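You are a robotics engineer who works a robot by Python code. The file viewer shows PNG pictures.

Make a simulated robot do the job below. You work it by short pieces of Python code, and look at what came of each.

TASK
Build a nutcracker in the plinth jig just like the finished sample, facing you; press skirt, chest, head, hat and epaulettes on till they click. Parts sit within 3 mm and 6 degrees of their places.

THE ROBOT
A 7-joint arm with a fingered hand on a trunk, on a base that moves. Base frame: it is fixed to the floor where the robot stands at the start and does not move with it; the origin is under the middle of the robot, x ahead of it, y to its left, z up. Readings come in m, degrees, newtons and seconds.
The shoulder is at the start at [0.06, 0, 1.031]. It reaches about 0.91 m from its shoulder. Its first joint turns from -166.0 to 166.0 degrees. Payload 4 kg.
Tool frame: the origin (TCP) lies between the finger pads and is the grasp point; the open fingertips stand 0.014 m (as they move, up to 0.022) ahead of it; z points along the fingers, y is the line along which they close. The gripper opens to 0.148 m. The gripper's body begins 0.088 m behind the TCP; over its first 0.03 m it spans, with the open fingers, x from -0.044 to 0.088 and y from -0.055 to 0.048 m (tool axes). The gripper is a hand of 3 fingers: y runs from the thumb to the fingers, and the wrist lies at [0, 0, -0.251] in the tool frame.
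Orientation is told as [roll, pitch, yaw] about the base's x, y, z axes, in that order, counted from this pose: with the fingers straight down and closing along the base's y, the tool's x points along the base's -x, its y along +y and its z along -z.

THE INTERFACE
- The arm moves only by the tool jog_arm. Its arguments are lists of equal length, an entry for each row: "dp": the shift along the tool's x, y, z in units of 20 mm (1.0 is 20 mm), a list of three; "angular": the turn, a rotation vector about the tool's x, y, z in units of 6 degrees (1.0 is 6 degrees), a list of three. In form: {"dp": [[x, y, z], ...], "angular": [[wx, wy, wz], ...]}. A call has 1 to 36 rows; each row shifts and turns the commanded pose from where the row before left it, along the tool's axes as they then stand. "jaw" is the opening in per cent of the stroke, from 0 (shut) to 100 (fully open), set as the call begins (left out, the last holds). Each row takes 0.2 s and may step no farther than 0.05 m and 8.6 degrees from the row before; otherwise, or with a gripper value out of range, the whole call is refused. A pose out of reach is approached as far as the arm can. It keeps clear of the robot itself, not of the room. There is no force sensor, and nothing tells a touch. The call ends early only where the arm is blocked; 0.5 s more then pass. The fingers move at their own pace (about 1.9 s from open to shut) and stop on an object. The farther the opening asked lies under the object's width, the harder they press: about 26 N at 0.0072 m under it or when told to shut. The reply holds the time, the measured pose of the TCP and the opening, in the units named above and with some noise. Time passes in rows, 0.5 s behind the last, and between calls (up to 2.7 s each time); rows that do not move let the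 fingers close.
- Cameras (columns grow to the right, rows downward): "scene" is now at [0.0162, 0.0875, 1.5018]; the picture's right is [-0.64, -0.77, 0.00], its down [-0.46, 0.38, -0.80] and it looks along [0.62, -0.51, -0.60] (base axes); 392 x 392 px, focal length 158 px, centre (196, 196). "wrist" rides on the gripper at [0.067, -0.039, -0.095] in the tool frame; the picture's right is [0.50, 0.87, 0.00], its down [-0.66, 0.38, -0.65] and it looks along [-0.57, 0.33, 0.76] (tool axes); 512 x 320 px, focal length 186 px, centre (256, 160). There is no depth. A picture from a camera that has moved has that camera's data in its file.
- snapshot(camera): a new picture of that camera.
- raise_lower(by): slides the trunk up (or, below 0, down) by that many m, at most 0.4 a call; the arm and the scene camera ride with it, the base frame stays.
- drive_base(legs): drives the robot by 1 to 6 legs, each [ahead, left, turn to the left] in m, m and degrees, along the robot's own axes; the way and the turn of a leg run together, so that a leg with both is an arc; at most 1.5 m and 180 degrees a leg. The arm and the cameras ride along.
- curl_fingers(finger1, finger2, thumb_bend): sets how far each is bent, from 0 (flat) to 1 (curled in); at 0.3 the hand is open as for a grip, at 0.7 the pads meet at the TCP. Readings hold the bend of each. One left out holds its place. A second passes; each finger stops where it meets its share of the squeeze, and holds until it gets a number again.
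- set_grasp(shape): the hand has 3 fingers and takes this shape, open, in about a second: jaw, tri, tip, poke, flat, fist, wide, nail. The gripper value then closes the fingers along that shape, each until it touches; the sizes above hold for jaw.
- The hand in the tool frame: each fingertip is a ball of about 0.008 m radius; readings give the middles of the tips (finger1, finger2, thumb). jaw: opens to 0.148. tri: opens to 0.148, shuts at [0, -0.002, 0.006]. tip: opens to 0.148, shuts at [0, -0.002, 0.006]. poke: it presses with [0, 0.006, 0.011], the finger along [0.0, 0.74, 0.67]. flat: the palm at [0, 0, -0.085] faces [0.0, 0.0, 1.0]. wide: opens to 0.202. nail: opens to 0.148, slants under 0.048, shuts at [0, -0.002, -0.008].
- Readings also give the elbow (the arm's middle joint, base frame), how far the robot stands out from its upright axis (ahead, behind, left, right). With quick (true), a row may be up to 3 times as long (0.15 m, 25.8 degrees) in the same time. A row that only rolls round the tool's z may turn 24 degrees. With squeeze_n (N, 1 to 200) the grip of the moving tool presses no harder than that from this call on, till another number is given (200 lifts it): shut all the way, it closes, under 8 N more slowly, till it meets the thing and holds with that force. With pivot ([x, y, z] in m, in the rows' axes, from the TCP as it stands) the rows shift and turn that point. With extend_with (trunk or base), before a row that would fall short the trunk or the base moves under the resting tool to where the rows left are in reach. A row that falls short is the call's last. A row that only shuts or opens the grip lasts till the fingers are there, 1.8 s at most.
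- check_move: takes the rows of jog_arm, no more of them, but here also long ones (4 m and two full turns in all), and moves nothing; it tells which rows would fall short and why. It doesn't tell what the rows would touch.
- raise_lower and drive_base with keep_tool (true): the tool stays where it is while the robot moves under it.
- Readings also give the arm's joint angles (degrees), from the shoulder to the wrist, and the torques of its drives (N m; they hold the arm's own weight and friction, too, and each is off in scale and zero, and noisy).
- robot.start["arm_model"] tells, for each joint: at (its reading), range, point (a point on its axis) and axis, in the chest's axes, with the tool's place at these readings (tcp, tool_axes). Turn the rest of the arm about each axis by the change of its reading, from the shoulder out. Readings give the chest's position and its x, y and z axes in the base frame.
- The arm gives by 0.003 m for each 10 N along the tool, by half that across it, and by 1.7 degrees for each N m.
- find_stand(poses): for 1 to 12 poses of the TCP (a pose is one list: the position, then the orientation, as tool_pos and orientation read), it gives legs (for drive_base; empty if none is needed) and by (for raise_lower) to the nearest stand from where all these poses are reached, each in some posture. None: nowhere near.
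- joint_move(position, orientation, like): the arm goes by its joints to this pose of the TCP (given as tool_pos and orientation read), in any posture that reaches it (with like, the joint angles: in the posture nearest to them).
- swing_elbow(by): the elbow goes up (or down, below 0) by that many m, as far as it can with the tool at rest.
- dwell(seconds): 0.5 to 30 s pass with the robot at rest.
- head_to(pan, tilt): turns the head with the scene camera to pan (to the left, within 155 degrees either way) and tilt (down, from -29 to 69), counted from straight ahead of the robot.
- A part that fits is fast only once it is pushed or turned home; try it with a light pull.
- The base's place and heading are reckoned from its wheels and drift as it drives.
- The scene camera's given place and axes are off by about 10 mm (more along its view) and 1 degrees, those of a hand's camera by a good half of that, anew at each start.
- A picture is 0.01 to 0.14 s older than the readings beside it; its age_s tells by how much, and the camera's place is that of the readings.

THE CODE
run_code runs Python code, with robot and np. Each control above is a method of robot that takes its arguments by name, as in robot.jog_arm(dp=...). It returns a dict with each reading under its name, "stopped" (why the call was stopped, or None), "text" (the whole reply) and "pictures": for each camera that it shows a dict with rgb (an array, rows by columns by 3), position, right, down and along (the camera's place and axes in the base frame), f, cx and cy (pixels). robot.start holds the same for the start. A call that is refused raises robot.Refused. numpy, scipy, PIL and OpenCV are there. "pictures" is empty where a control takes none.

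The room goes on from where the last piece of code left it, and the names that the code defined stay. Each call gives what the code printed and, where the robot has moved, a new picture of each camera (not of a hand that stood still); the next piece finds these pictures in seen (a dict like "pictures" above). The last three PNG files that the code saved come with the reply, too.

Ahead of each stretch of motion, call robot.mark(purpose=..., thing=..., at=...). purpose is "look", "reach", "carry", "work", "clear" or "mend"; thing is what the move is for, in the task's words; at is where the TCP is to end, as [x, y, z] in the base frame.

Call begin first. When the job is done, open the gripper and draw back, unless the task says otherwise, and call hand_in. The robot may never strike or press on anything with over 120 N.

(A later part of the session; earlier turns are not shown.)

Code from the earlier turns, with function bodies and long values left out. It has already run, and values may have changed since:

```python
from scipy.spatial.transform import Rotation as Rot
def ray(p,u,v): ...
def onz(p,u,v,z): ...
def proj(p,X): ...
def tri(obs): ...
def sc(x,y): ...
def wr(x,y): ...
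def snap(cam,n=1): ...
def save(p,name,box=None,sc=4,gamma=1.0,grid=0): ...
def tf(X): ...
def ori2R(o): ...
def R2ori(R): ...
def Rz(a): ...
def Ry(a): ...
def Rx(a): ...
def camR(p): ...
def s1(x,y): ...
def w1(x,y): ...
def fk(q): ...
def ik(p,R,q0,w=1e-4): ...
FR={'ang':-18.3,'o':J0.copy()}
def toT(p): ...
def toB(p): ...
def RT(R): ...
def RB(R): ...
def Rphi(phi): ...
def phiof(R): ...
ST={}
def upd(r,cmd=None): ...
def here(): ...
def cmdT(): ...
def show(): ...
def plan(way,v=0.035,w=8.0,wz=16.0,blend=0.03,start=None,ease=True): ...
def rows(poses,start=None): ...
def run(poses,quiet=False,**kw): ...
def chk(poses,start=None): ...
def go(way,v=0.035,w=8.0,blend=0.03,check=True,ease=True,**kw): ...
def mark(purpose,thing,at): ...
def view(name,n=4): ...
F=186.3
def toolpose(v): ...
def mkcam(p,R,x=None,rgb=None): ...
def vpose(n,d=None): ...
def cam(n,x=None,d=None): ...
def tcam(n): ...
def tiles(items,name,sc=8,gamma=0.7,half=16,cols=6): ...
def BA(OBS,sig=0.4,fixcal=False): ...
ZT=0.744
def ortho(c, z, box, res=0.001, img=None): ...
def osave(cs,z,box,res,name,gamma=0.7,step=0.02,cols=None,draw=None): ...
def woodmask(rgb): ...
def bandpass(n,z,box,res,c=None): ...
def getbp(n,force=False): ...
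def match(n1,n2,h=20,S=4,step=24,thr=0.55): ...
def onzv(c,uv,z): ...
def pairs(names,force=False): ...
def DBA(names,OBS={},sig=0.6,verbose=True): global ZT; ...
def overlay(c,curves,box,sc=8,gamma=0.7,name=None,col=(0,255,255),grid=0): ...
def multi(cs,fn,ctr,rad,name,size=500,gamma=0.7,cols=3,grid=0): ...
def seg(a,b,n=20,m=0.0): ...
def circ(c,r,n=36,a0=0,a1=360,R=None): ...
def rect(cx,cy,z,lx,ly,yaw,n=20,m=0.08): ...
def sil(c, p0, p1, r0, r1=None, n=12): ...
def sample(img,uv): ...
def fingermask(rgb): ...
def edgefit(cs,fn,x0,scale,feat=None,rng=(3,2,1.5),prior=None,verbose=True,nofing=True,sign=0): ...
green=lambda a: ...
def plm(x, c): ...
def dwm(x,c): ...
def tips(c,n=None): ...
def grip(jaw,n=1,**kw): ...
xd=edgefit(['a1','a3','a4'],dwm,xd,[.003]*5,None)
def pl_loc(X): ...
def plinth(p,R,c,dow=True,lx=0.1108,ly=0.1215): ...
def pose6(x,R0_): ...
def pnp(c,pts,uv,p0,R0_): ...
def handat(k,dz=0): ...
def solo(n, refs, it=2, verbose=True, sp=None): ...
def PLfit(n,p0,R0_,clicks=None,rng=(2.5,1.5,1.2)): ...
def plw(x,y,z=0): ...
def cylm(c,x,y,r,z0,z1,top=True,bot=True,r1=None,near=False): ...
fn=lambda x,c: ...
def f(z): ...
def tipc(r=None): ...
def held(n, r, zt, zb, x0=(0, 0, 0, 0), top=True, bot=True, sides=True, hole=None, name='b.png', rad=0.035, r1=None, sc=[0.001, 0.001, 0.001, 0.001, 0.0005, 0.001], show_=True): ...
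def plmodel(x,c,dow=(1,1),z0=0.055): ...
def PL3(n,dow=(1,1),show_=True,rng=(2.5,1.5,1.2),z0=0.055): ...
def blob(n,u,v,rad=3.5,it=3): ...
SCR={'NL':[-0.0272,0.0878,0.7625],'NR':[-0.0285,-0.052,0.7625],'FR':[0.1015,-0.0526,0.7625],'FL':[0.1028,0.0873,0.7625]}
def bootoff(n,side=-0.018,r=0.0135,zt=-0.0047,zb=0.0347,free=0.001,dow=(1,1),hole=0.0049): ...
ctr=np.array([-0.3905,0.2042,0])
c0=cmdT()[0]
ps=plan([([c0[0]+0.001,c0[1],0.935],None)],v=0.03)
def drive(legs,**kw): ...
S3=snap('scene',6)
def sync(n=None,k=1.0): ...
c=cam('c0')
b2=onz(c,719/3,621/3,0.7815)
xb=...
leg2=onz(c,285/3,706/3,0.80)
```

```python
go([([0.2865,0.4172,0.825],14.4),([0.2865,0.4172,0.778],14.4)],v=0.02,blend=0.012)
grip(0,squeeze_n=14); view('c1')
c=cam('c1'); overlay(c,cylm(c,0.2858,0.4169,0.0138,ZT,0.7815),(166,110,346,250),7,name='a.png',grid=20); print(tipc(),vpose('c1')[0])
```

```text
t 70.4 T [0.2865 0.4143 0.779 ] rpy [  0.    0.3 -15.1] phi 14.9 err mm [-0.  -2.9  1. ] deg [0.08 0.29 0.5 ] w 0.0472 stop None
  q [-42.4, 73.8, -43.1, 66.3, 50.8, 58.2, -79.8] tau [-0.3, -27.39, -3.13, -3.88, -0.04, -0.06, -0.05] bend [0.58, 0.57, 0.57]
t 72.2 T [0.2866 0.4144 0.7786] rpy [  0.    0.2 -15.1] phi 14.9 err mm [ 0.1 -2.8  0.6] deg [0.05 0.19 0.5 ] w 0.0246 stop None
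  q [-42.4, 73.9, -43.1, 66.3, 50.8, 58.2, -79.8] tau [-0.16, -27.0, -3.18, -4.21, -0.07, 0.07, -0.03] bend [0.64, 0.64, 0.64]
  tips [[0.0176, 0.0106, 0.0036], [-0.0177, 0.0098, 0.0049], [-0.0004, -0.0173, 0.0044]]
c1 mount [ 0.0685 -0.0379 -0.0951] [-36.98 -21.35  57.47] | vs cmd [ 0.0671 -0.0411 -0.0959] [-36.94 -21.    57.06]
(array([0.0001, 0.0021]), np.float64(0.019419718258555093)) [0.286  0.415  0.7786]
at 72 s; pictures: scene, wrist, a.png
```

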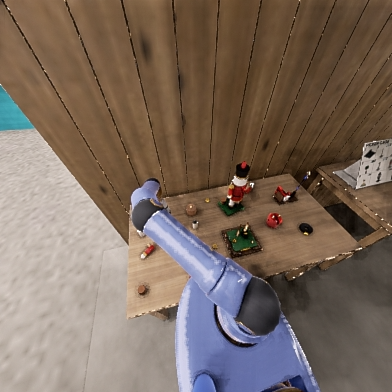

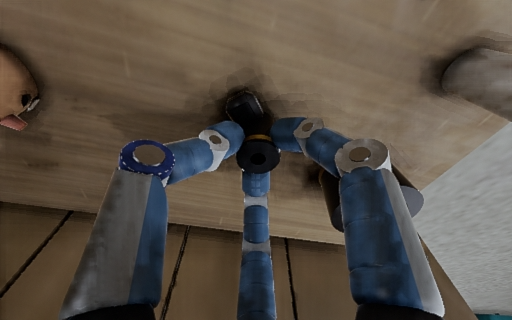

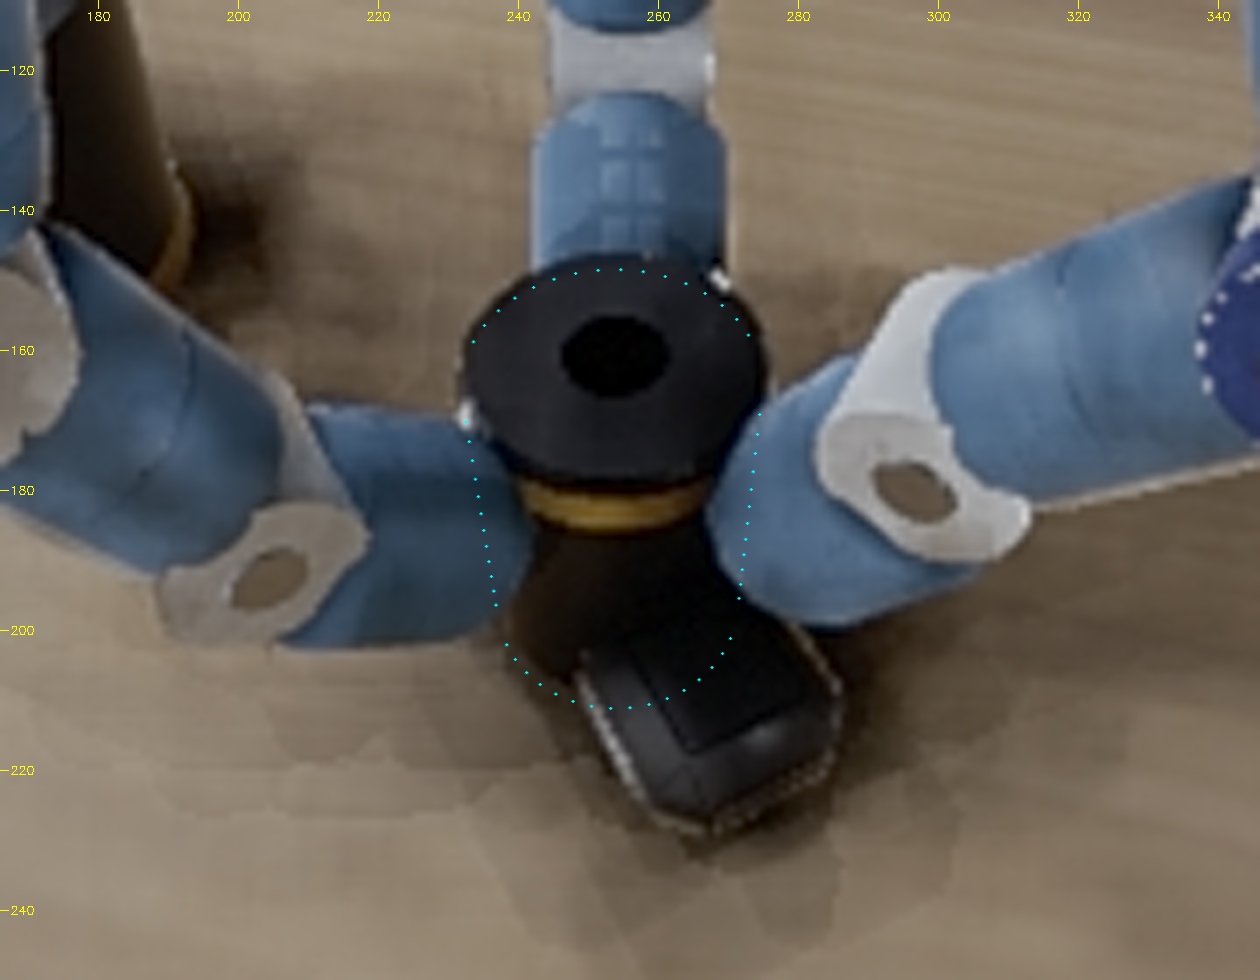

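```python
sync('c1',0.6)
DR=plw(0.02,-0.018); DL=plw(0.02,0.018); print(DR,DL)
mark('carry','boot',[DL[0],DL[1],0.81])
go([([0.2855,0.414,0.85],12),([0.17,0.2,0.95],-15),([DL[0],DL[1],0.95],-30),([DL[0],DL[1],0.931],-30)],v=0.035,blend=0.015); view('c2')
solo('c2',['a1','a2','a6','b3'],sp=np.r_[.003,.003,.0005,.0012,.0012,.005])
c=cam('c2')
def screws(n,keys=None):
    c=cam(n); it=[]
    for k,P in SCR.items():
        u=proj(c,P)
        if 6<u[0]<506 and 6<u[1]<314 and (keys is None or k in keys):
            d=np.linalg.norm(np.array(P)-c['position']); u2=blob(n,*u,rad=max(3,0.0052*F/d*1.2)); it.append((n,*u2)); print(k,np.round((onz(c,*u2,0.7625)-P)[:2]*1e3,1),end=' | ')
    print(); return it
screws('c2')
d=bootoff('c2',side=0.018,r=0.0141,zt=-0.003,zb=0.0362,free=0.0004)
```

```text
[0.0562 0.0016 0.7742] [0.0564 0.0376 0.7742]
t 76.2 T [0.0534 0.041  0.9303] rpy [  0.    0.1 -60.1] phi -30.1 err mm [-3.   3.5 -0.7] deg [ 0.09  0.05 -0.1 ] w 0.024 stop None
  q [-27.8, 35.2, -67.1, 126.7, 45.4, 48.1, -98.7] tau [-0.3, -13.42, -2.91, -3.91, -0.17, -0.1, 0.0] bend [0.64, 0.64, 0.64]
c2 mount [ 0.0676 -0.0381 -0.0946] [-36.94 -21.53  57.3 ] | vs cmd [ 0.072  -0.0389 -0.094 ] [-36.88 -21.48  57.42]
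c2 matches [('a1', 67), ('a2', 35), ('a6', 23), ('b3', 29)] d [ 0.25 -1.04  0.5 ] [-0.03  0.03 -0.04] rms 0.26 pose [0.0538 0.0403 0.9306]
NR [-0.8 -0.4] | FR [-0.4  4.5] | FL [-0.1 -0.4] | 
fit [ 0.0337  0.021  -0.6554] sd [0.0001 0.0001 0.132 ] rms 0.7
fit [-0.0015  0.0029 -0.0011  0.0024  0.0001 -0.0004] sd [0.0003 0.0002 0.0002 0.0005 0.0001 0.0003] rms 0.49
bottom [0.0563 0.0405 0.8948] top [0.0571 0.0405 0.934 ] target [0.0539 0.0387 0.8876] need mm [-2.4 -1.8 -7.2] tips (array([0.0001, 0.0021]), np.float64(0.019419718258555093))
at 76 s; pictures: scene, wrist, a.png, b.png
```

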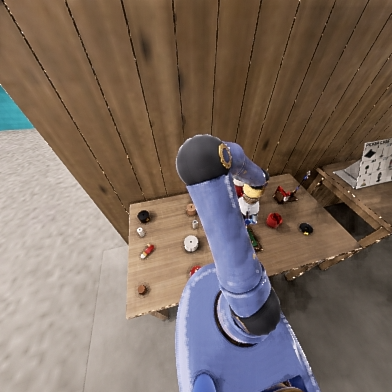

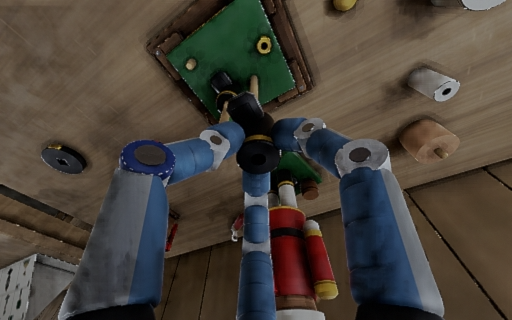

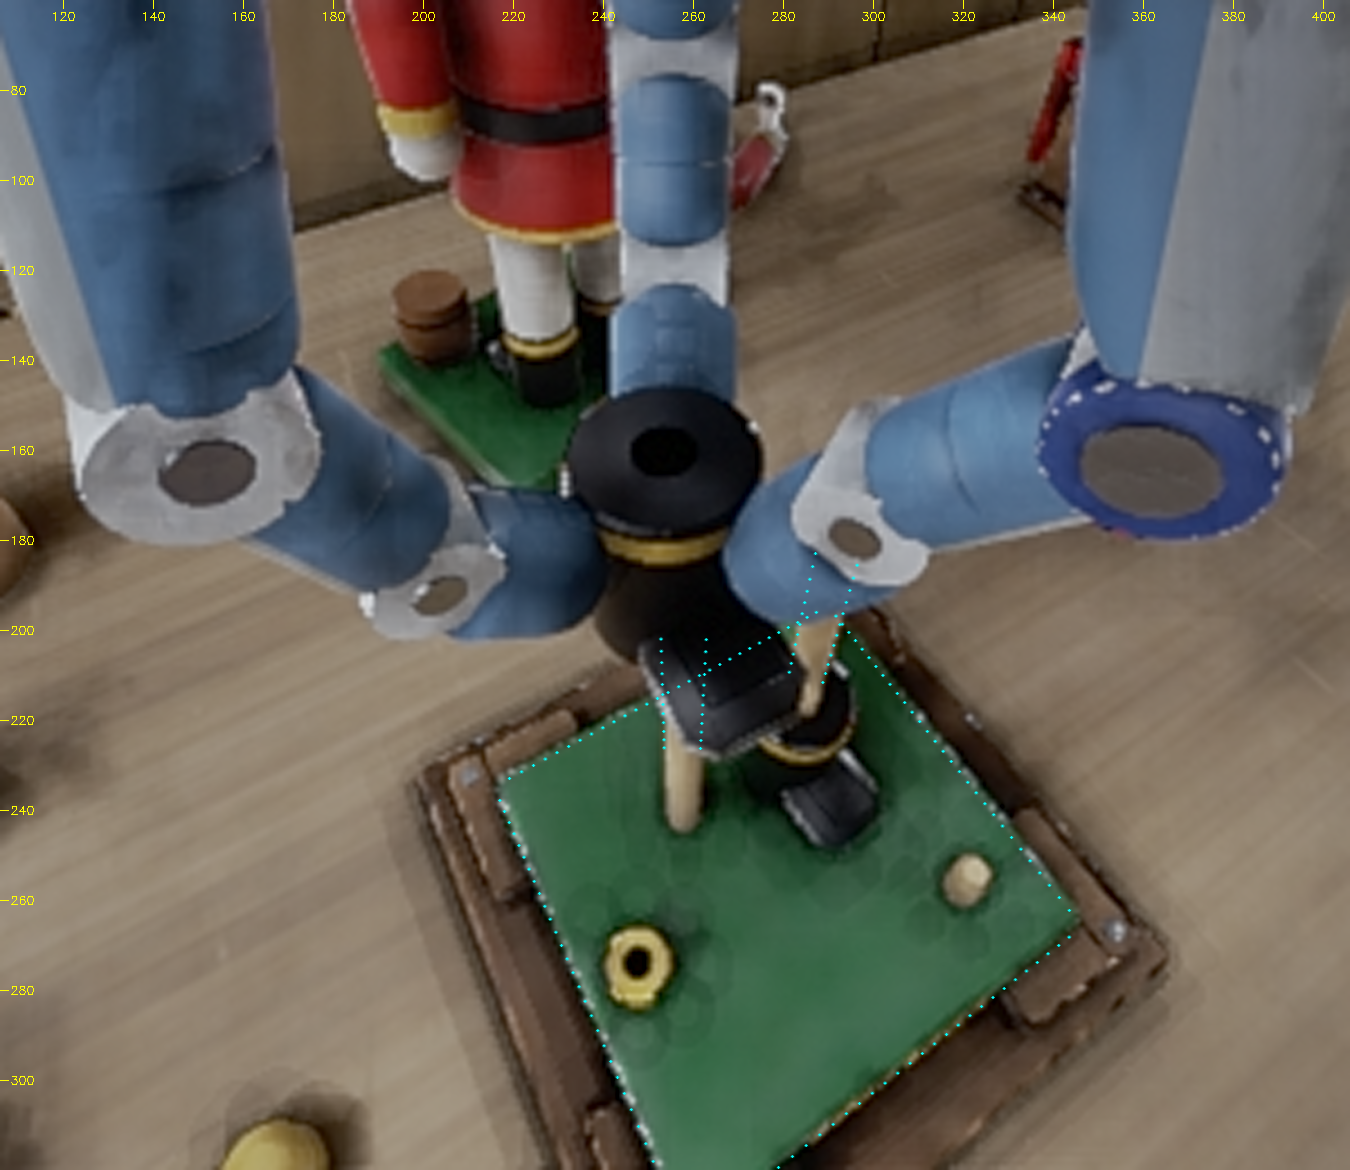

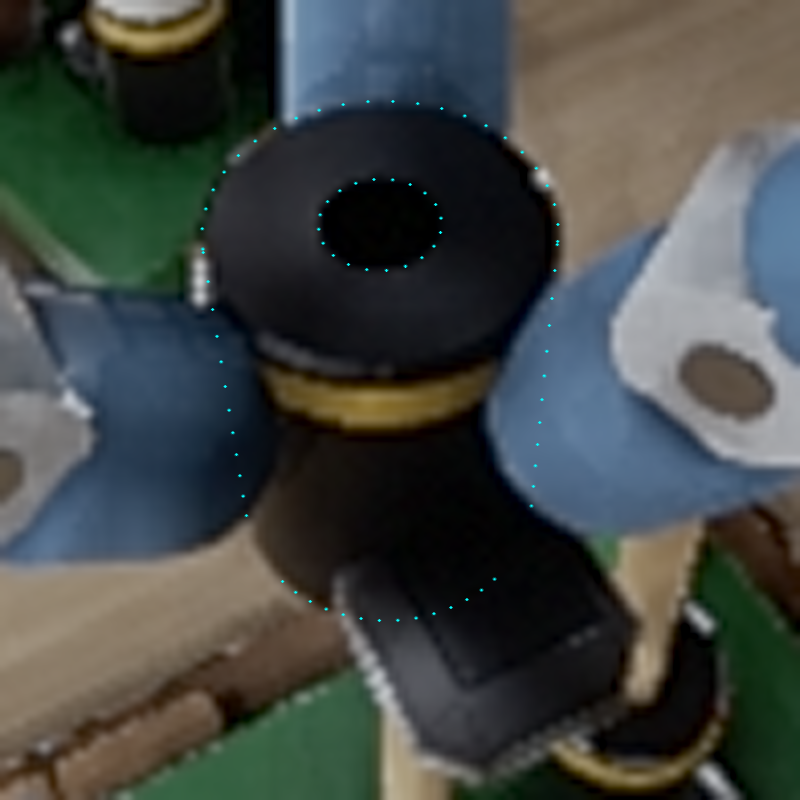

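```python
old=['a1','a2','a3','a4']
xd=edgefit(['a1','a3','a4'],dwm,xd,[.003]*5,None)
sk=lambda x,c:[circ(x[:3],x[3],16,0,338)]
xs=edgefit(['a1','a2','a3'],sk,[-0.0399,-0.2755,0.7754,0.0038],[.002,.002,.002,.001],rng=(1.5,1.2))
pg=lambda x,c:sil(c,[x[0],x[1],0.7635],[x[0],x[1],0.775],x[2])+[circ([x[0],x[1],0.7625],x[2],10,*(np.degrees(np.arctan2(c['position'][1]-x[1],c['position'][0]-x[0]))+np.array([-60,60])))]
xg=edgefit(['a1','a2','a4'],pg,[-0.0115,-0.190,0.0045],[.002,.002,.001],rng=(1.5,1.2))
mid=(xd[:2]+xd[2:4])/2; yw=np.degrees(np.arctan2(xd[1]-xd[3],xd[0]-xd[2]))-90; print(mid,yw,np.linalg.norm(xd[:2]-xd[2:4]))
Q=Rz(-yw-180)[:2,:2]; print('socket',Q@(xs[:2]-mid),'peg',Q@(xg[:2]-mid))
# same marks in the jig views
for n in ['a11','b3','b5','b6','b7','c2']:
    c=cam(n); g=plw(-0.008,0.0476,0.0133) if n!='a11' else np.array([0.0266,0.0646,0.7875])
    x=edgefit([c],lambda x,c:[circ([x[0],x[1],xs[2]+0.012],x[2],16,0,338)],[g[0],g[1],0.0038],[.003,.003,.0005],rng=(3,2,1.5,1.2),verbose=False); print(n,'socket',x)
multi(['a1','a2','a3'],lambda c:sk(xs,c),xs[:3],0.016,'a.png',size=400)
multi(['a1','a2','a4'],lambda c:pg(xg,c),[*xg[:2],0.77],0.016,'b.png',size=400)
```

```text
fit [-0.0664 -0.2099 -0.0674 -0.246   0.0048] sd [0.0001 0.0001 0.0001 0.0001 0.0001] rms 0.42
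fit [-0.0401 -0.2765  0.7745  0.0036] sd [0.0002 0.0004 0.0008 0.0001] rms 0.23
fit [-0.0114 -0.191   0.0045] sd [0.0002 0.0002 0.0001] rms 0.37
[-0.0669 -0.2279] -1.501179863948451 0.03611673891738745
socket [-0.0281  0.0479] peg [-0.0546 -0.0383]
a11 socket [0.0276 0.0646 0.0036]
b3 socket [0.0304 0.0673 0.0037]
b5 socket [0.0306 0.0673 0.0036]
b6 socket [0.0306 0.0673 0.0037]
b7 socket [0.0287 0.0674 0.0039]
c2 socket [0.0278 0.067  0.0035]
at 76 s; pictures: a.png, b.png
```

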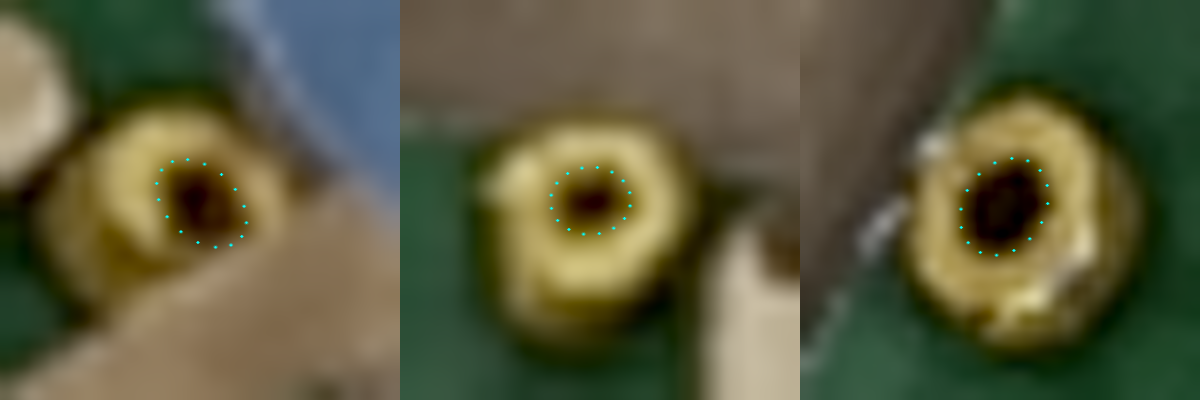

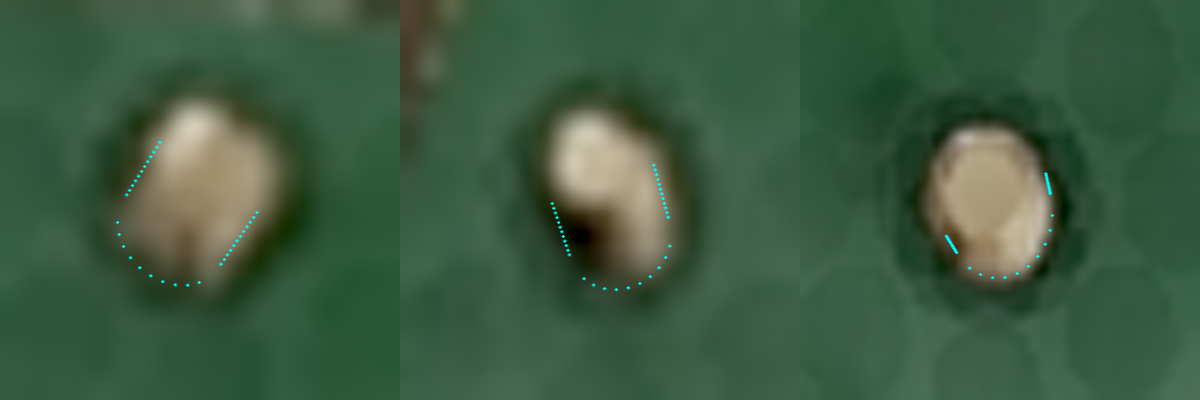

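```python
ZP=0.7742; ZD=0.8872
AX={'p':np.array([0.0555,0.0188]),'yaw':-0.5}
def axw(x,y,z=0.,a=None):
    p,yaw=(AX['p'],AX['yaw']) if a is None else (a[:2],a[2])
    return np.r_[p,0]+Rz(yaw)@[x,y,z]
def azim(c,p): return np.degrees(np.arctan2(c['position'][1]-p[1],c['position'][0]-p[0]))
def axmodel(x,c,dow=((0.82,0.88),(0.78,0.81)),sock=True,peg=True,extra=None):
    out=[]
    if sock: out+=[circ(axw(-0.028,0.048,0.7865,x),0.0036,16,0,338)]
    if peg:
        g=axw(-0.0546,-0.0383,0,x); a=azim(c,g)
        out+=sil(c,g+[0,0,ZP+0.001],g+[0,0,ZP+0.012],0.0045,n=6)+[circ(g+[0,0,ZP],0.0045,10,a-60,a+60)]
    for y,zz in zip((-0.018,0.018),dow):
        if zz: out+=sil(c,axw(0,y,zz[0],x),axw(0,y,zz[1],x),0.0045)
    if extra: out+=extra(x,c)
    return out
def AXfit(n,rng=(3,2,1.5,1.2),box=(106,60,406,320),sc=4.5,name='a.png',**kw):
    x=edgefit([n],lambda x,c:axmodel(x,c,**kw),[*AX['p'],AX['yaw']],[.002,.002,0.6],None,rng=rng)
    AX['p']=x[:2].copy(); AX['yaw']=x[2]
    if name: overlay(cam(n),axmodel(x,cam(n),**kw),box,sc,name=name,grid=20)
    return x
AXfit('c2',dow=((0.825,0.86),(0.777,0.81)))
def need(n,xh,zb,tgt):
    pt,Rt=vpose(n); hl=pt+Rt@[xh[2],xh[3],zb+xh[5]]; print('bottom',hl,'target',tgt,'need mm',np.round((tgt-hl)*1e3,1),'tips',tipc()); return tgt-hl
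xh=held('c2',0.0141,-0.003,0.0362,x0=(-0.001,0.002,-0.001,0.002),hole=0.0049,sc=[.001,.001,.001,.001,.0001,.0003],show_=False)
d=need('c2',xh,0.0362,axw(0,0.018,ZD))
```

```text
fit [ 0.0554  0.0191 -0.5802] sd [0.0001 0.0001 0.1468] rms 0.44
fit [-0.0016  0.003  -0.0012  0.0024  0.0001 -0.0003] sd [0.0002 0.0001 0.0002 0.0005 0.0001 0.0003] rms 0.49
bottom [0.0564 0.0404 0.8946] target [0.0555 0.037  0.8872] need mm [-0.8 -3.4 -7.4] tips (array([0.0001, 0.0021]), np.float64(0.019419718258555093))
at 76 s; pictures: a.png
```

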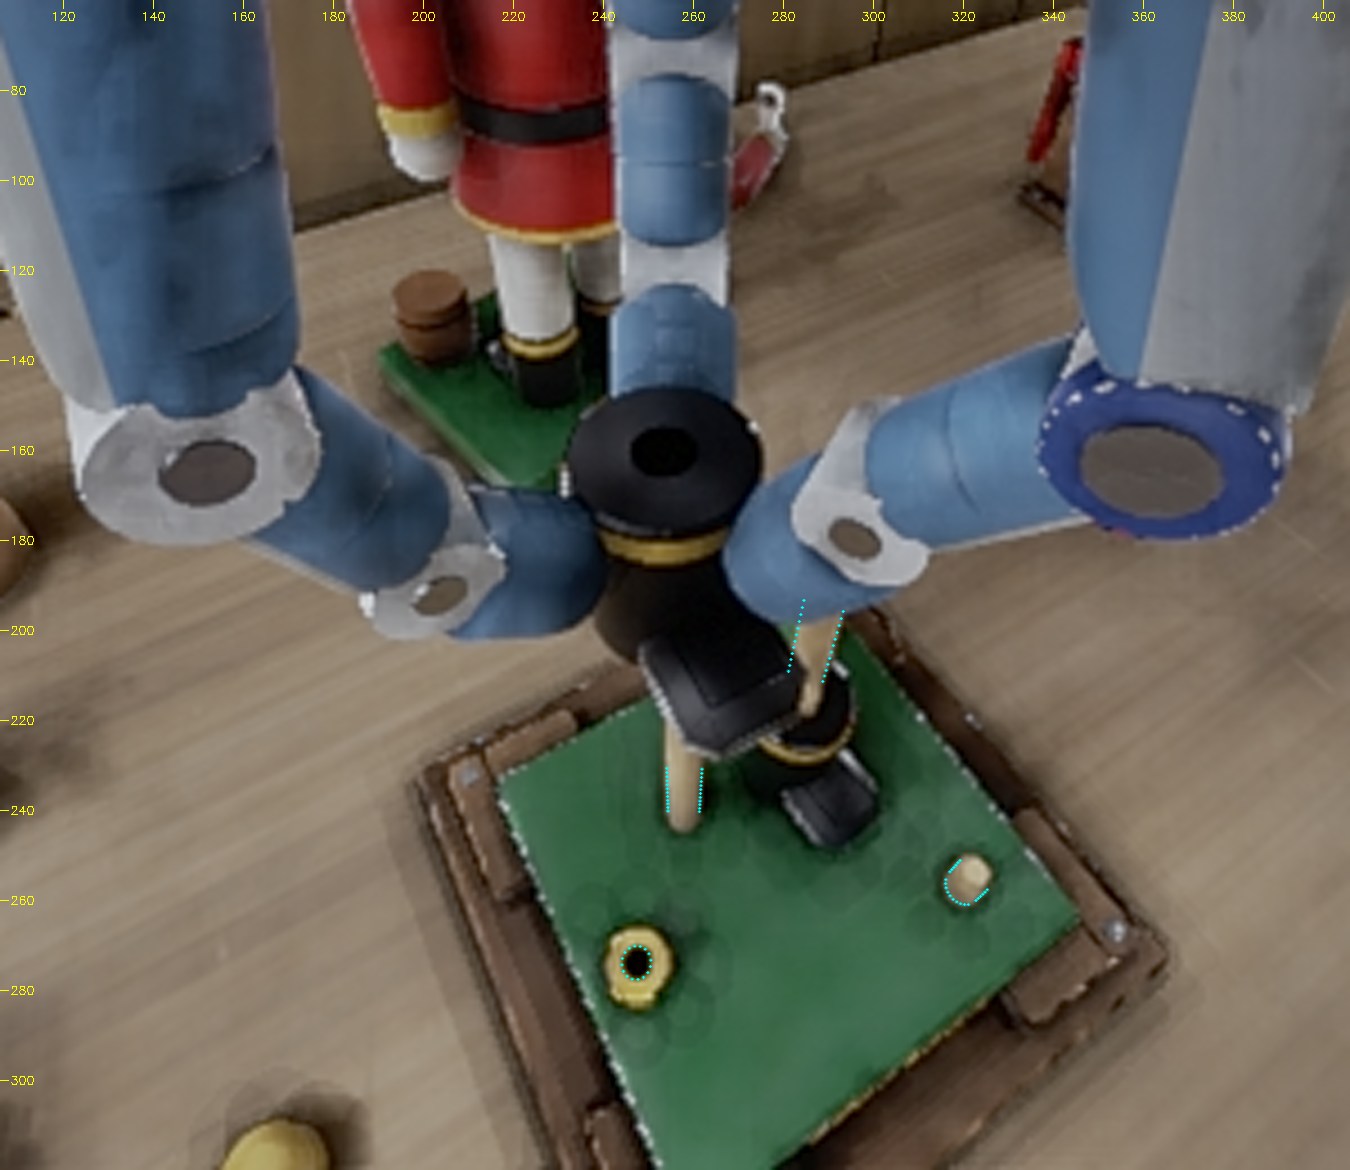

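```python
def rel(d,v=0.004,**kw):
    return go([(cmdT()[0]+np.array(d),None)],v=v,**kw)
rel([-0.001,-0.0034,-0.0055]); view('c3'); solo('c3',['a1','a2','c2'],sp=np.r_[.001,.001,.0005,.0012,.0012,.002])
AXfit('c3',dow=((0.825,0.86),(0.777,0.81)),name=None)
d=need('c3',xh,0.0362,axw(0,0.018,ZD))
```

```text
t 77.4 T [0.0538 0.0362 0.9238] rpy [  0.    0.1 -60.1] phi -30.1 err mm [-1.6  2.1 -1.7] deg [ 0.09  0.05 -0.1 ] w 0.0245 stop None
  q [-26.0, 35.8, -65.8, 126.4, 46.2, 47.5, -99.8] tau [0.16, -12.72, -2.55, -4.0, 0.02, -0.06, -0.07] bend [0.64, 0.64, 0.64]
c3 mount [ 0.0691 -0.0376 -0.0973] [-36.91 -21.43  57.14] | vs cmd [ 0.0716 -0.0378 -0.0957] [-36.85 -21.38  57.27]
c3 matches [('a1', 64), ('a2', 35), ('c2', 183)] d [-0.06 -1.8   0.77] [-0.11 -0.01 -0.12] rms 0.31 pose [0.0538 0.0356 0.9257]
fit [ 0.0553  0.0189 -0.7046] sd [0.0001 0.0001 0.1444] rms 0.43
bottom [0.0563 0.0357 0.8897] target [0.0555 0.0369 0.8872] need mm [-0.9  1.2 -2.5] tips (array([0.    , 0.0022]), np.float64(0.019497050216226133))
at 77 s; pictures: scene, wrist
```

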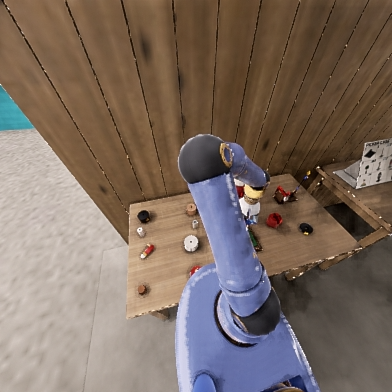

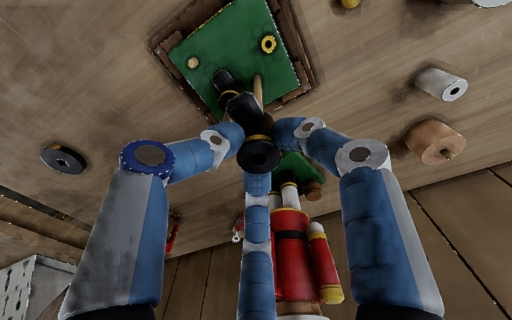

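```python
c0=cmdT()[0]; d=np.array([-0.0007,0.0008,0])
go([(c0+d+[0,0,-0.001],None),(c0+d+[0,0,-0.012],None)],v=0.003,blend=0.0003); view('c4'); solo('c4',['a1','a2','c2'],sp=np.r_[.001,.001,.0005,.0012,.0012,.002])
AXfit('c4',dow=((0.825,0.86),(0.777,0.81)))
xh=held('c4',0.0141,-0.003,0.0362,x0=(-0.001,0.002,-0.001,0.002),hole=0.0049,sc=[.001,.001,.001,.001,.0001,.0003],show_=False)
d=need('c4',xh,0.0362,axw(0,0.018,ZD))
```

```text
t 78.8 T [0.0534 0.0365 0.9128] rpy [  0.    0.1 -60.1] phi -30.1 err mm [-1.3  1.6 -0.7] deg [ 0.09  0.05 -0.1 ] w 0.0245 stop None
  q [-24.2, 36.9, -63.3, 126.9, 48.1, 45.8, -101.2] tau [-0.13, -13.9, -2.76, -3.86, -0.07, -0.03, -0.03] bend [0.64, 0.64, 0.64]
c4 mount [ 0.0676 -0.0377 -0.0946] [-36.87 -21.44  57.19] | vs cmd [ 0.0695 -0.0379 -0.094 ] [-36.81 -21.39  57.31]
c4 matches [('a1', 66), ('a2', 31), ('c2', 165)] d [-0.16 -0.99  0.12] [-0.07 -0.   -0.05] rms 0.23 pose [0.0536 0.036  0.9127]
fit [ 0.0553  0.0187 -0.7   ] sd [0.0001 0.0001 0.1375] rms 0.38
fit [-0.0015  0.0031 -0.0011  0.0021  0.     -0.0002] sd [0.0002 0.0001 0.0002 0.0004 0.0001 0.0003] rms 0.52
bottom [0.0558 0.0361 0.8766] target [0.0555 0.0367 0.8872] need mm [-0.3  0.7 10.6] tips (array([0.    , 0.0022]), np.float64(0.019497050216226133))
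at 79 s; pictures: scene, wrist, a.png
```

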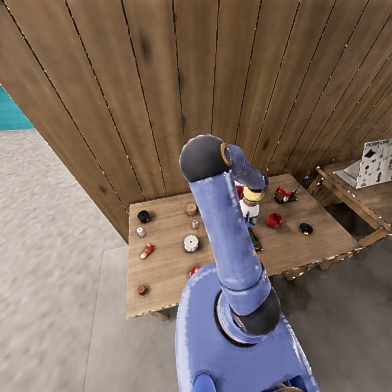

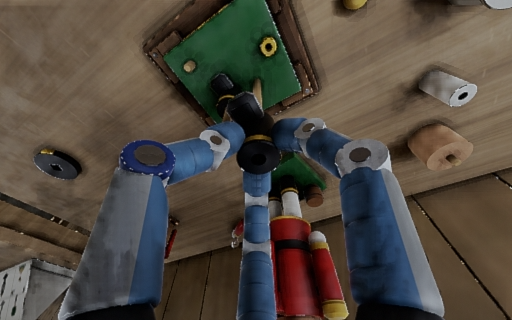

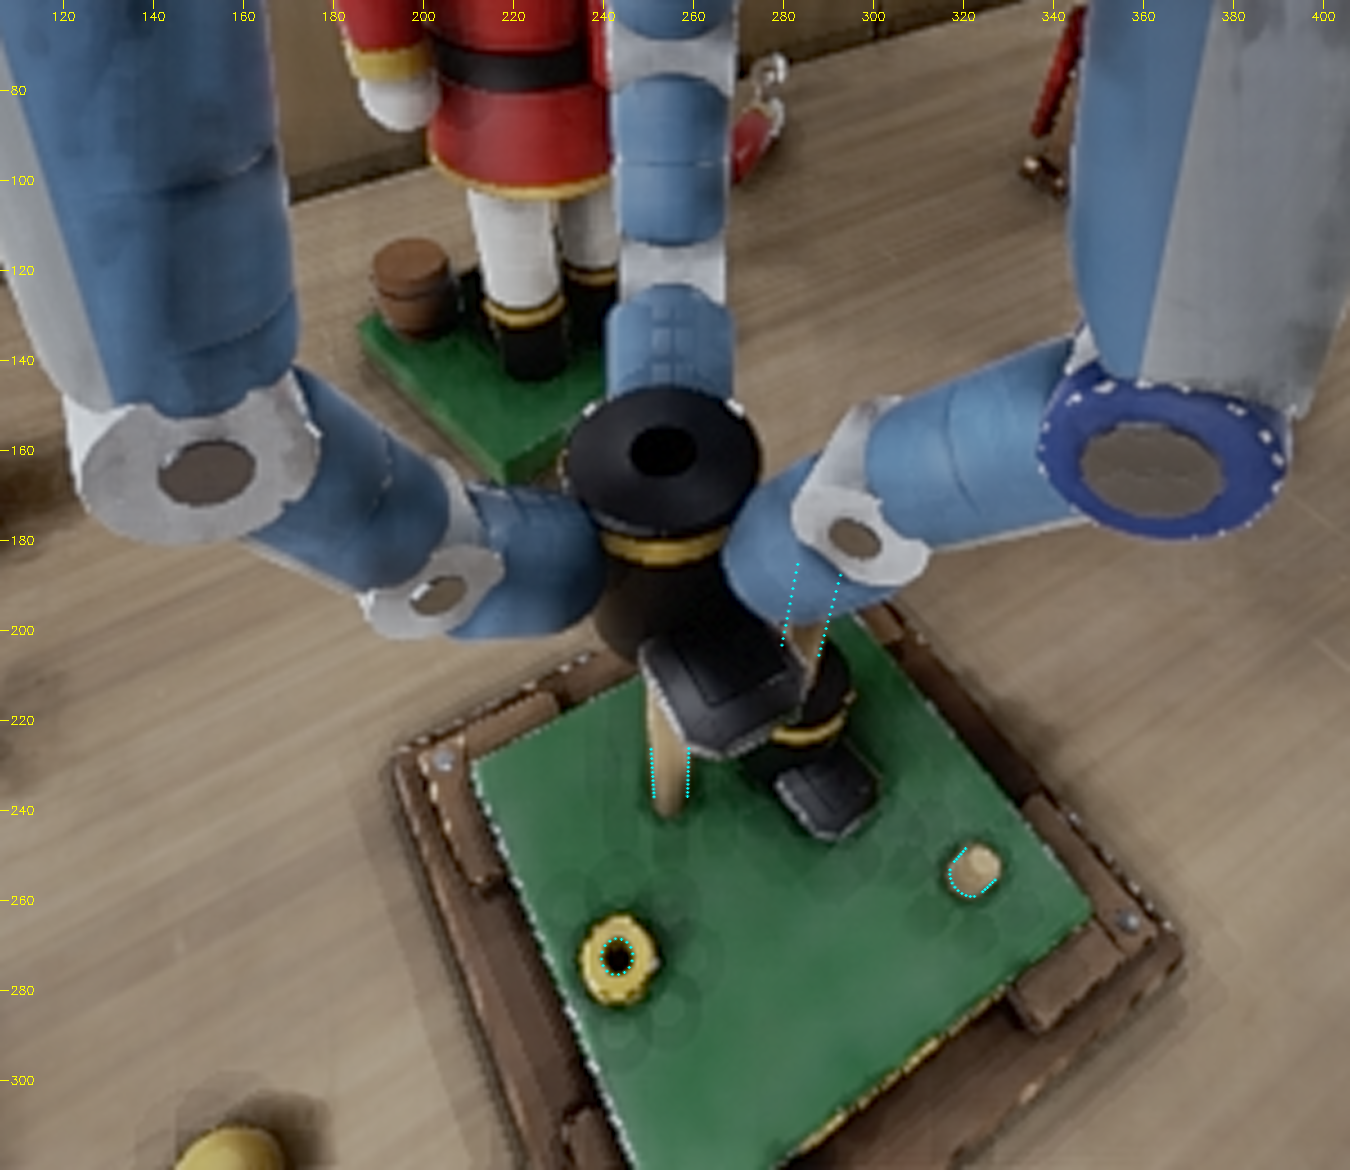

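```python
c0=cmdT()[0]
go([([c0[0]+0.0005,c0[1],0.85],None),([c0[0]+0.0012,c0[1]-0.0008,0.8112],None)],v=0.014,blend=0.002)
mark('clear','boot',[c0[0],c0[1],0.93])
grip(32); view('c5'); solo('c5',['a1','a2','c2'],sp=np.r_[.001,.001,.0005,.0012,.0012,.002])
AXfit('c5',dow=((0.83,0.88),(0.83,0.88)))
osave([cam('c5')],ZP+0.014,(0.0,0.09,-0.03,0.06),0.0001,'b.png',step=0.01,gamma=0.5,draw=[np.array([axw(0.0,y),axw(-0.04,y)]) for y in(-0.018,0.018)])
```

```text
t 80.9 T [0.0555 0.0338 0.8095] rpy [ -0.1   0.1 -60.1] phi -30.1 err mm [-0.4 -0.3 -1.7] deg [ 0.04  0.14 -0.1 ] w 0.0242 stop None
  q [-11.0, 48.6, -46.0, 126.4, 67.2, 35.6, -115.8] tau [-0.39, -18.05, -3.01, -2.23, -0.13, -0.12, -0.03] bend [0.64, 0.64, 0.64]
t 82.3 T [0.0555 0.0339 0.81  ] rpy [  0.    0.  -60.1] phi -30.1 err mm [-0.5 -0.2 -1.2] deg [ 0.   0.  -0.1] w 0.0491 stop None
  q [-11.0, 48.5, -46.0, 126.4, 67.2, 35.6, -115.8] tau [-0.12, -17.33, -2.7, -2.35, -0.07, 0.03, -0.04] bend [0.57, 0.57, 0.57]
  tips [[0.027, 0.0148, 0.0055], [-0.0271, 0.0159, 0.0069], [-0.0006, -0.0317, 0.0052]]
c5 mount [ 0.0675 -0.0387 -0.096 ] [-36.94 -21.37  57.3 ] | vs cmd [ 0.0676 -0.0391 -0.0948] [-36.93 -21.41  57.39]
c5 matches [('a1', 38), ('a2', 15), ('c2', 56)] d [ 0.34 -0.74  0.03] [-0.08  0.06 -0.05] rms 0.38 pose [0.0557 0.0334 0.8105]
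fit [ 0.0569  0.0169 -0.9694] sd [0.0001 0.0001 0.0845] rms 0.67
at 82 s; pictures: scene, wrist, a.png, b.png
```

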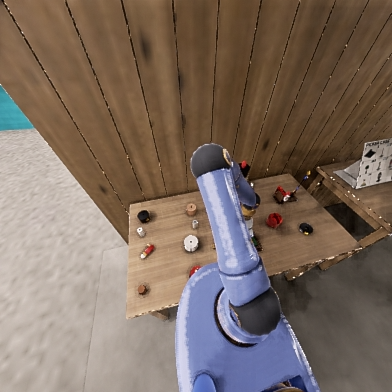

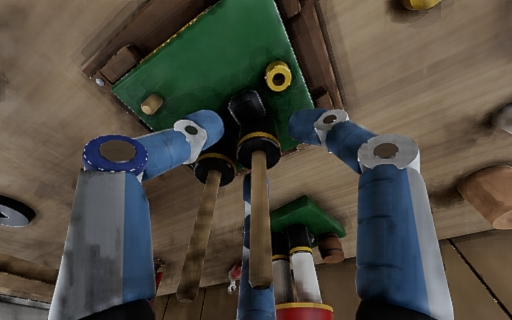

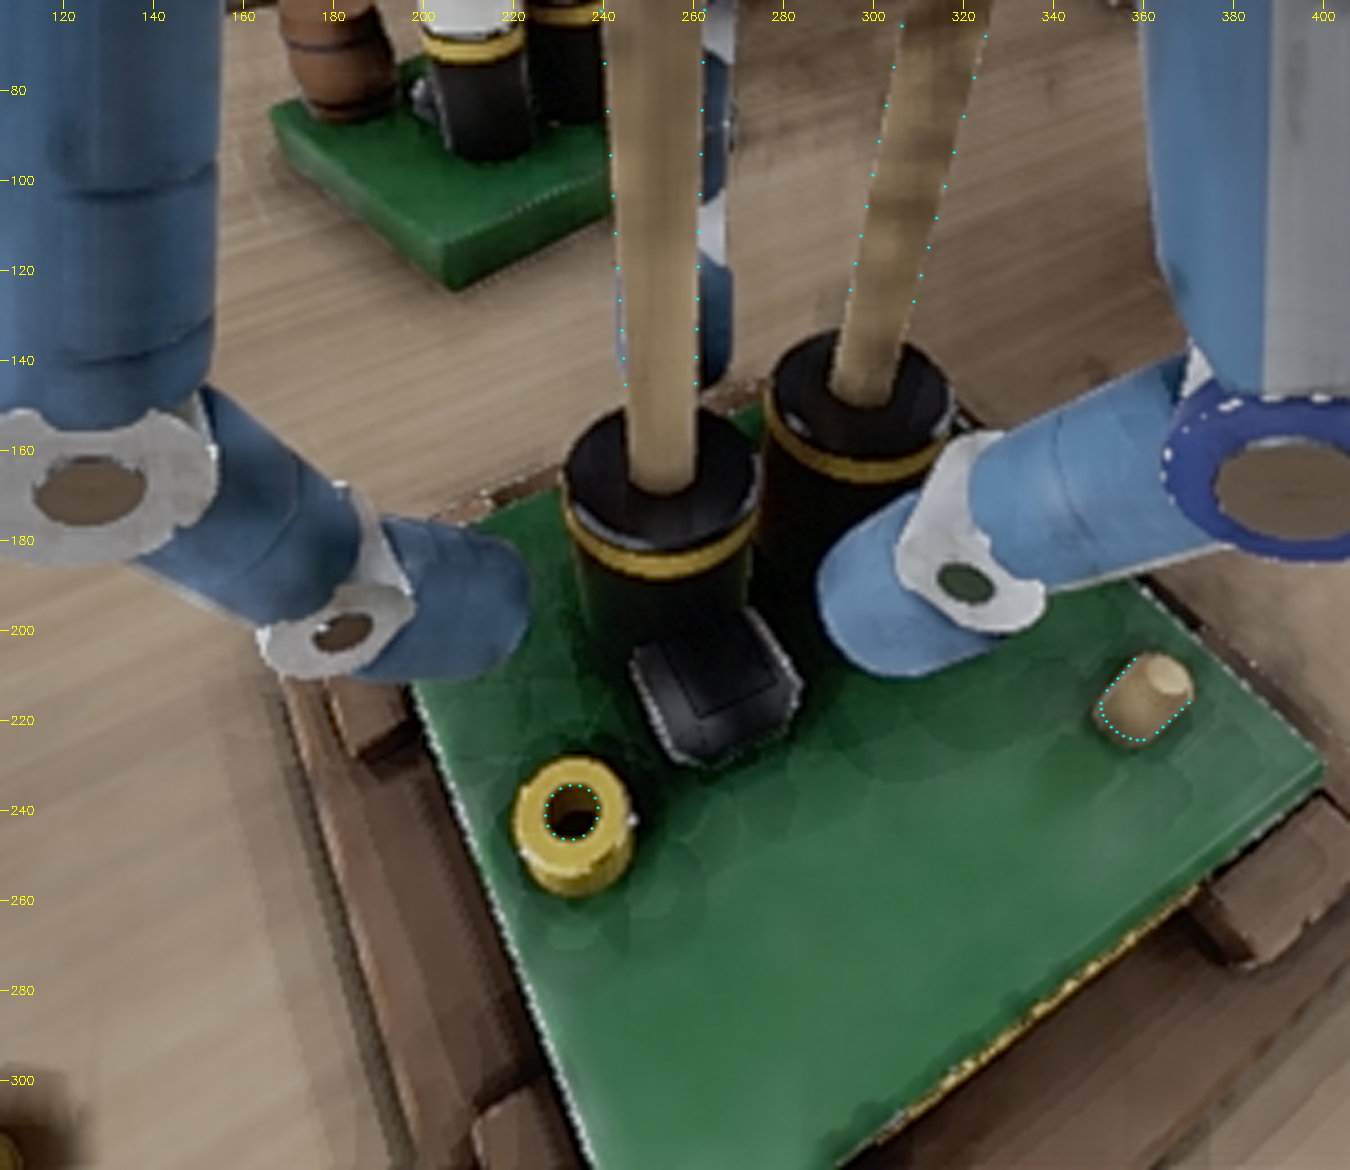

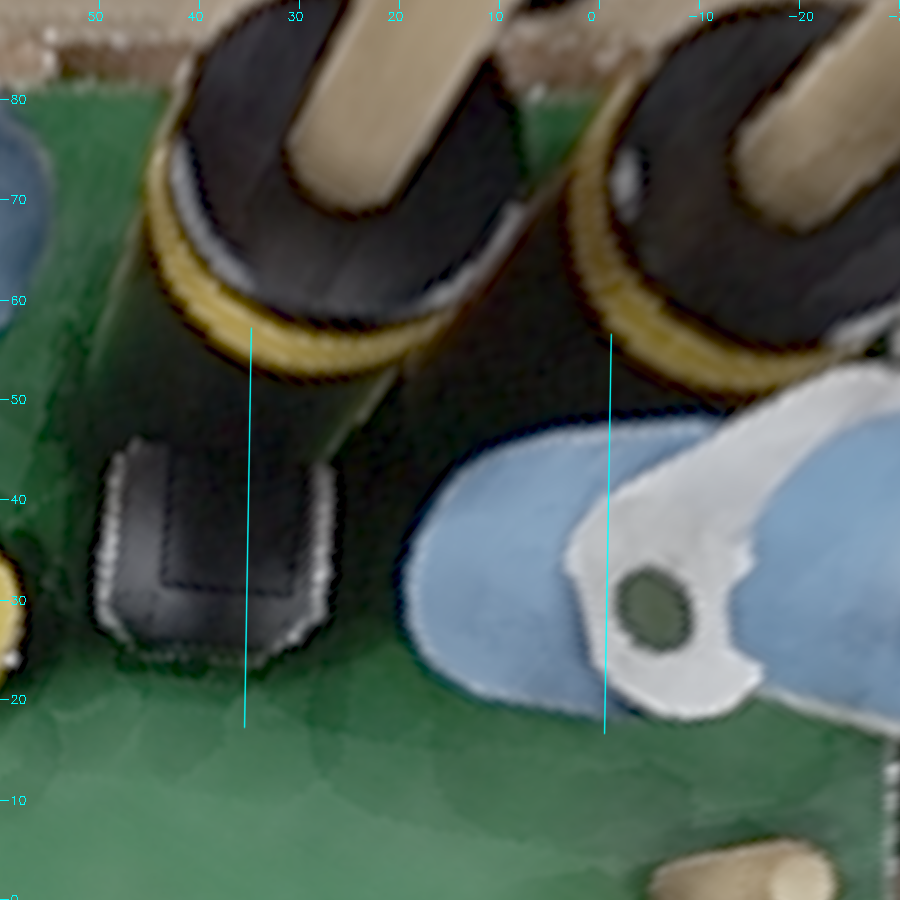

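```python
def toem(x,c,bx,by,z0,inner=True):
    # x: yaw, half width, z of side edge, lateral offset, front, top z, top half width, top front
    R=Rz(x[0]); P=lambda a,b,z: np.array([bx,by,z0+z])+R@[a,b+x[3],0]
    out=[seg(P(0.016,k*x[1],x[2]),P(0.025,k*x[1],x[2]),14) for k in(1,-1)]
    if inner: out+=[seg(P(0.015,x[6],x[5]),P(x[7]-.001,x[6],x[5]),12),seg(P(x[7],-x[6]+.001,x[5]),P(x[7],x[6]-.001,x[5]),14)]
    return out
p=axw(0,0.018)
x=edgefit(['c5'],lambda x,c:toem(x,c,p[0],p[1],ZP),[176,0.012,0.009,0,0.03,0.015,0.0065,0.026],[3,.001,.003,.001,.001,.002,.001,.002],rng=(1.5,1.2))
multi(['c5'],lambda c:toem(x,c,p[0],p[1],ZP),axw(-0.02,0.018,ZP+.01),0.025,'a.png',size=700,gamma=0.5)
osave([cam('c2'),cam('c3'),cam('c4')],ZP+0.014,(0.01,0.07,-0.025,0.025),0.0001,'b.png',step=0.01,gamma=0.5,draw=[np.array([[0.0553,0.0009],[0.01,0.0014]])])
osave([cam('c1')],ZT+0.014,(0.245,0.305,0.38,0.44),0.0001,'c.png',step=0.01,gamma=0.5)
```

```text
fit [175.2973   0.012    0.0071   0.       0.03     0.016    0.0074   0.0265] sd [1.142  0.0002 0.0021 0.0006 0.001  0.0016 0.0007 0.0008] rms 0.3
at 82 s; pictures: a.png, b.png, c.png
```

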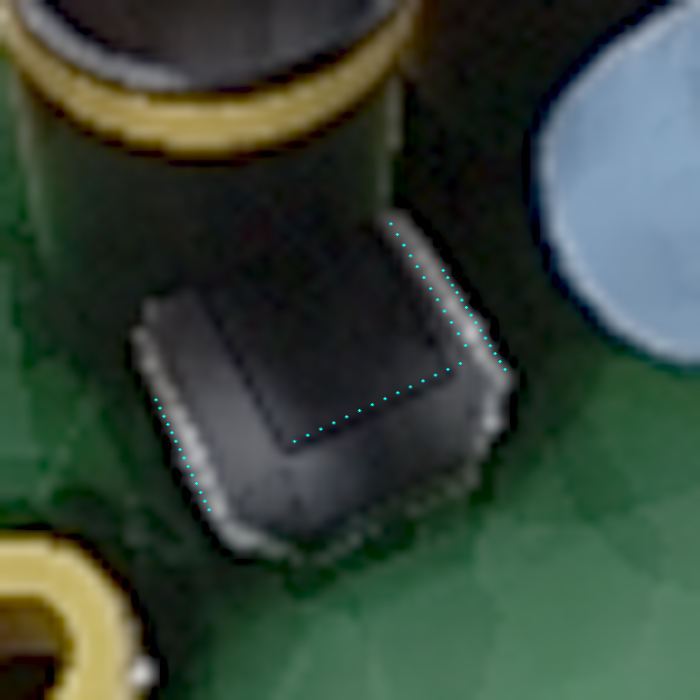

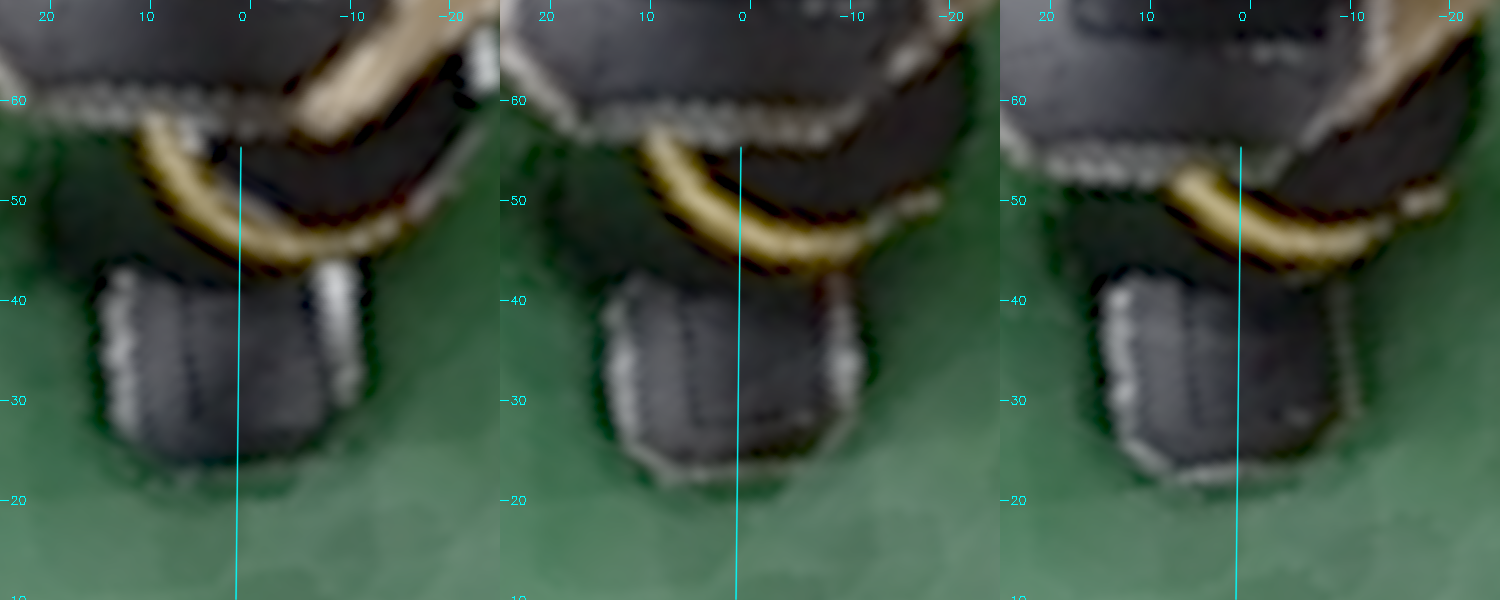

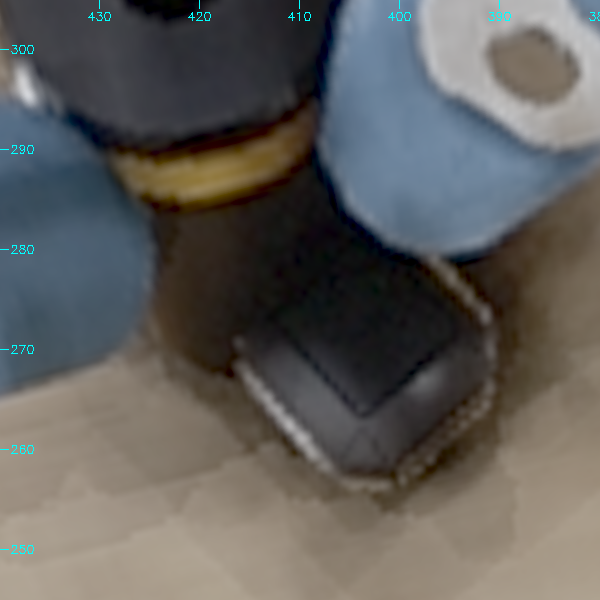

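```python
def smp_pl(x,c):
    top=rect(x[0],x[1],ZT+0.02,0.112,0.122,x[2]); bot=rect(x[0],x[1],ZT,0.112,0.122,x[2]); out=[]
    for i,nr in enumerate([[0,1,0],[-1,0,0],[0,-1,0],[1,0,0]]):
        nr=Rz(x[2])@nr
        if (c['position']-top[i][0])@nr>0: out+=[bot[i]]
    return out
xs_=edgefit(['a1','b3','b7','c5','b1'],smp_pl,[0.268,-0.022,12],[.005,.005,3],rng=(5,3,2,1.5))
SAX=np.r_[xs_[:2],0]+Rz(xs_[2])@[-0.02,0,0]; print(SAX)
def sw(x,y,z): return SAX+Rz(xs_[2]+180)@[x,y,0]+[0,0,z]   # sample frame like mine: front = -x
osave([cam('b0'),cam('b3'),cam('b1')],ZT+0.02+0.015,(0.23,0.31,-0.05,0.03),0.00016,'b.png',step=0.01,gamma=0.45,draw=[np.array([sw(0,y,0),sw(-0.04,y,0)]) for y in(-0.018,0.018)])
multi(['b3','c2','a1'],lambda c:smp_pl(xs_,c)+[sw(0,0,z) for z in np.arange(0.76,1.15,0.02)],sw(0,0,0.88),0.15,'a.png',size=530)
```

```text
fit [ 0.2684 -0.0195 12.5626] sd [0.0001 0.0001 0.1099] rms 0.67
[ 0.2489 -0.0238  0.    ]
at 82 s; pictures: b.png, a.png
```

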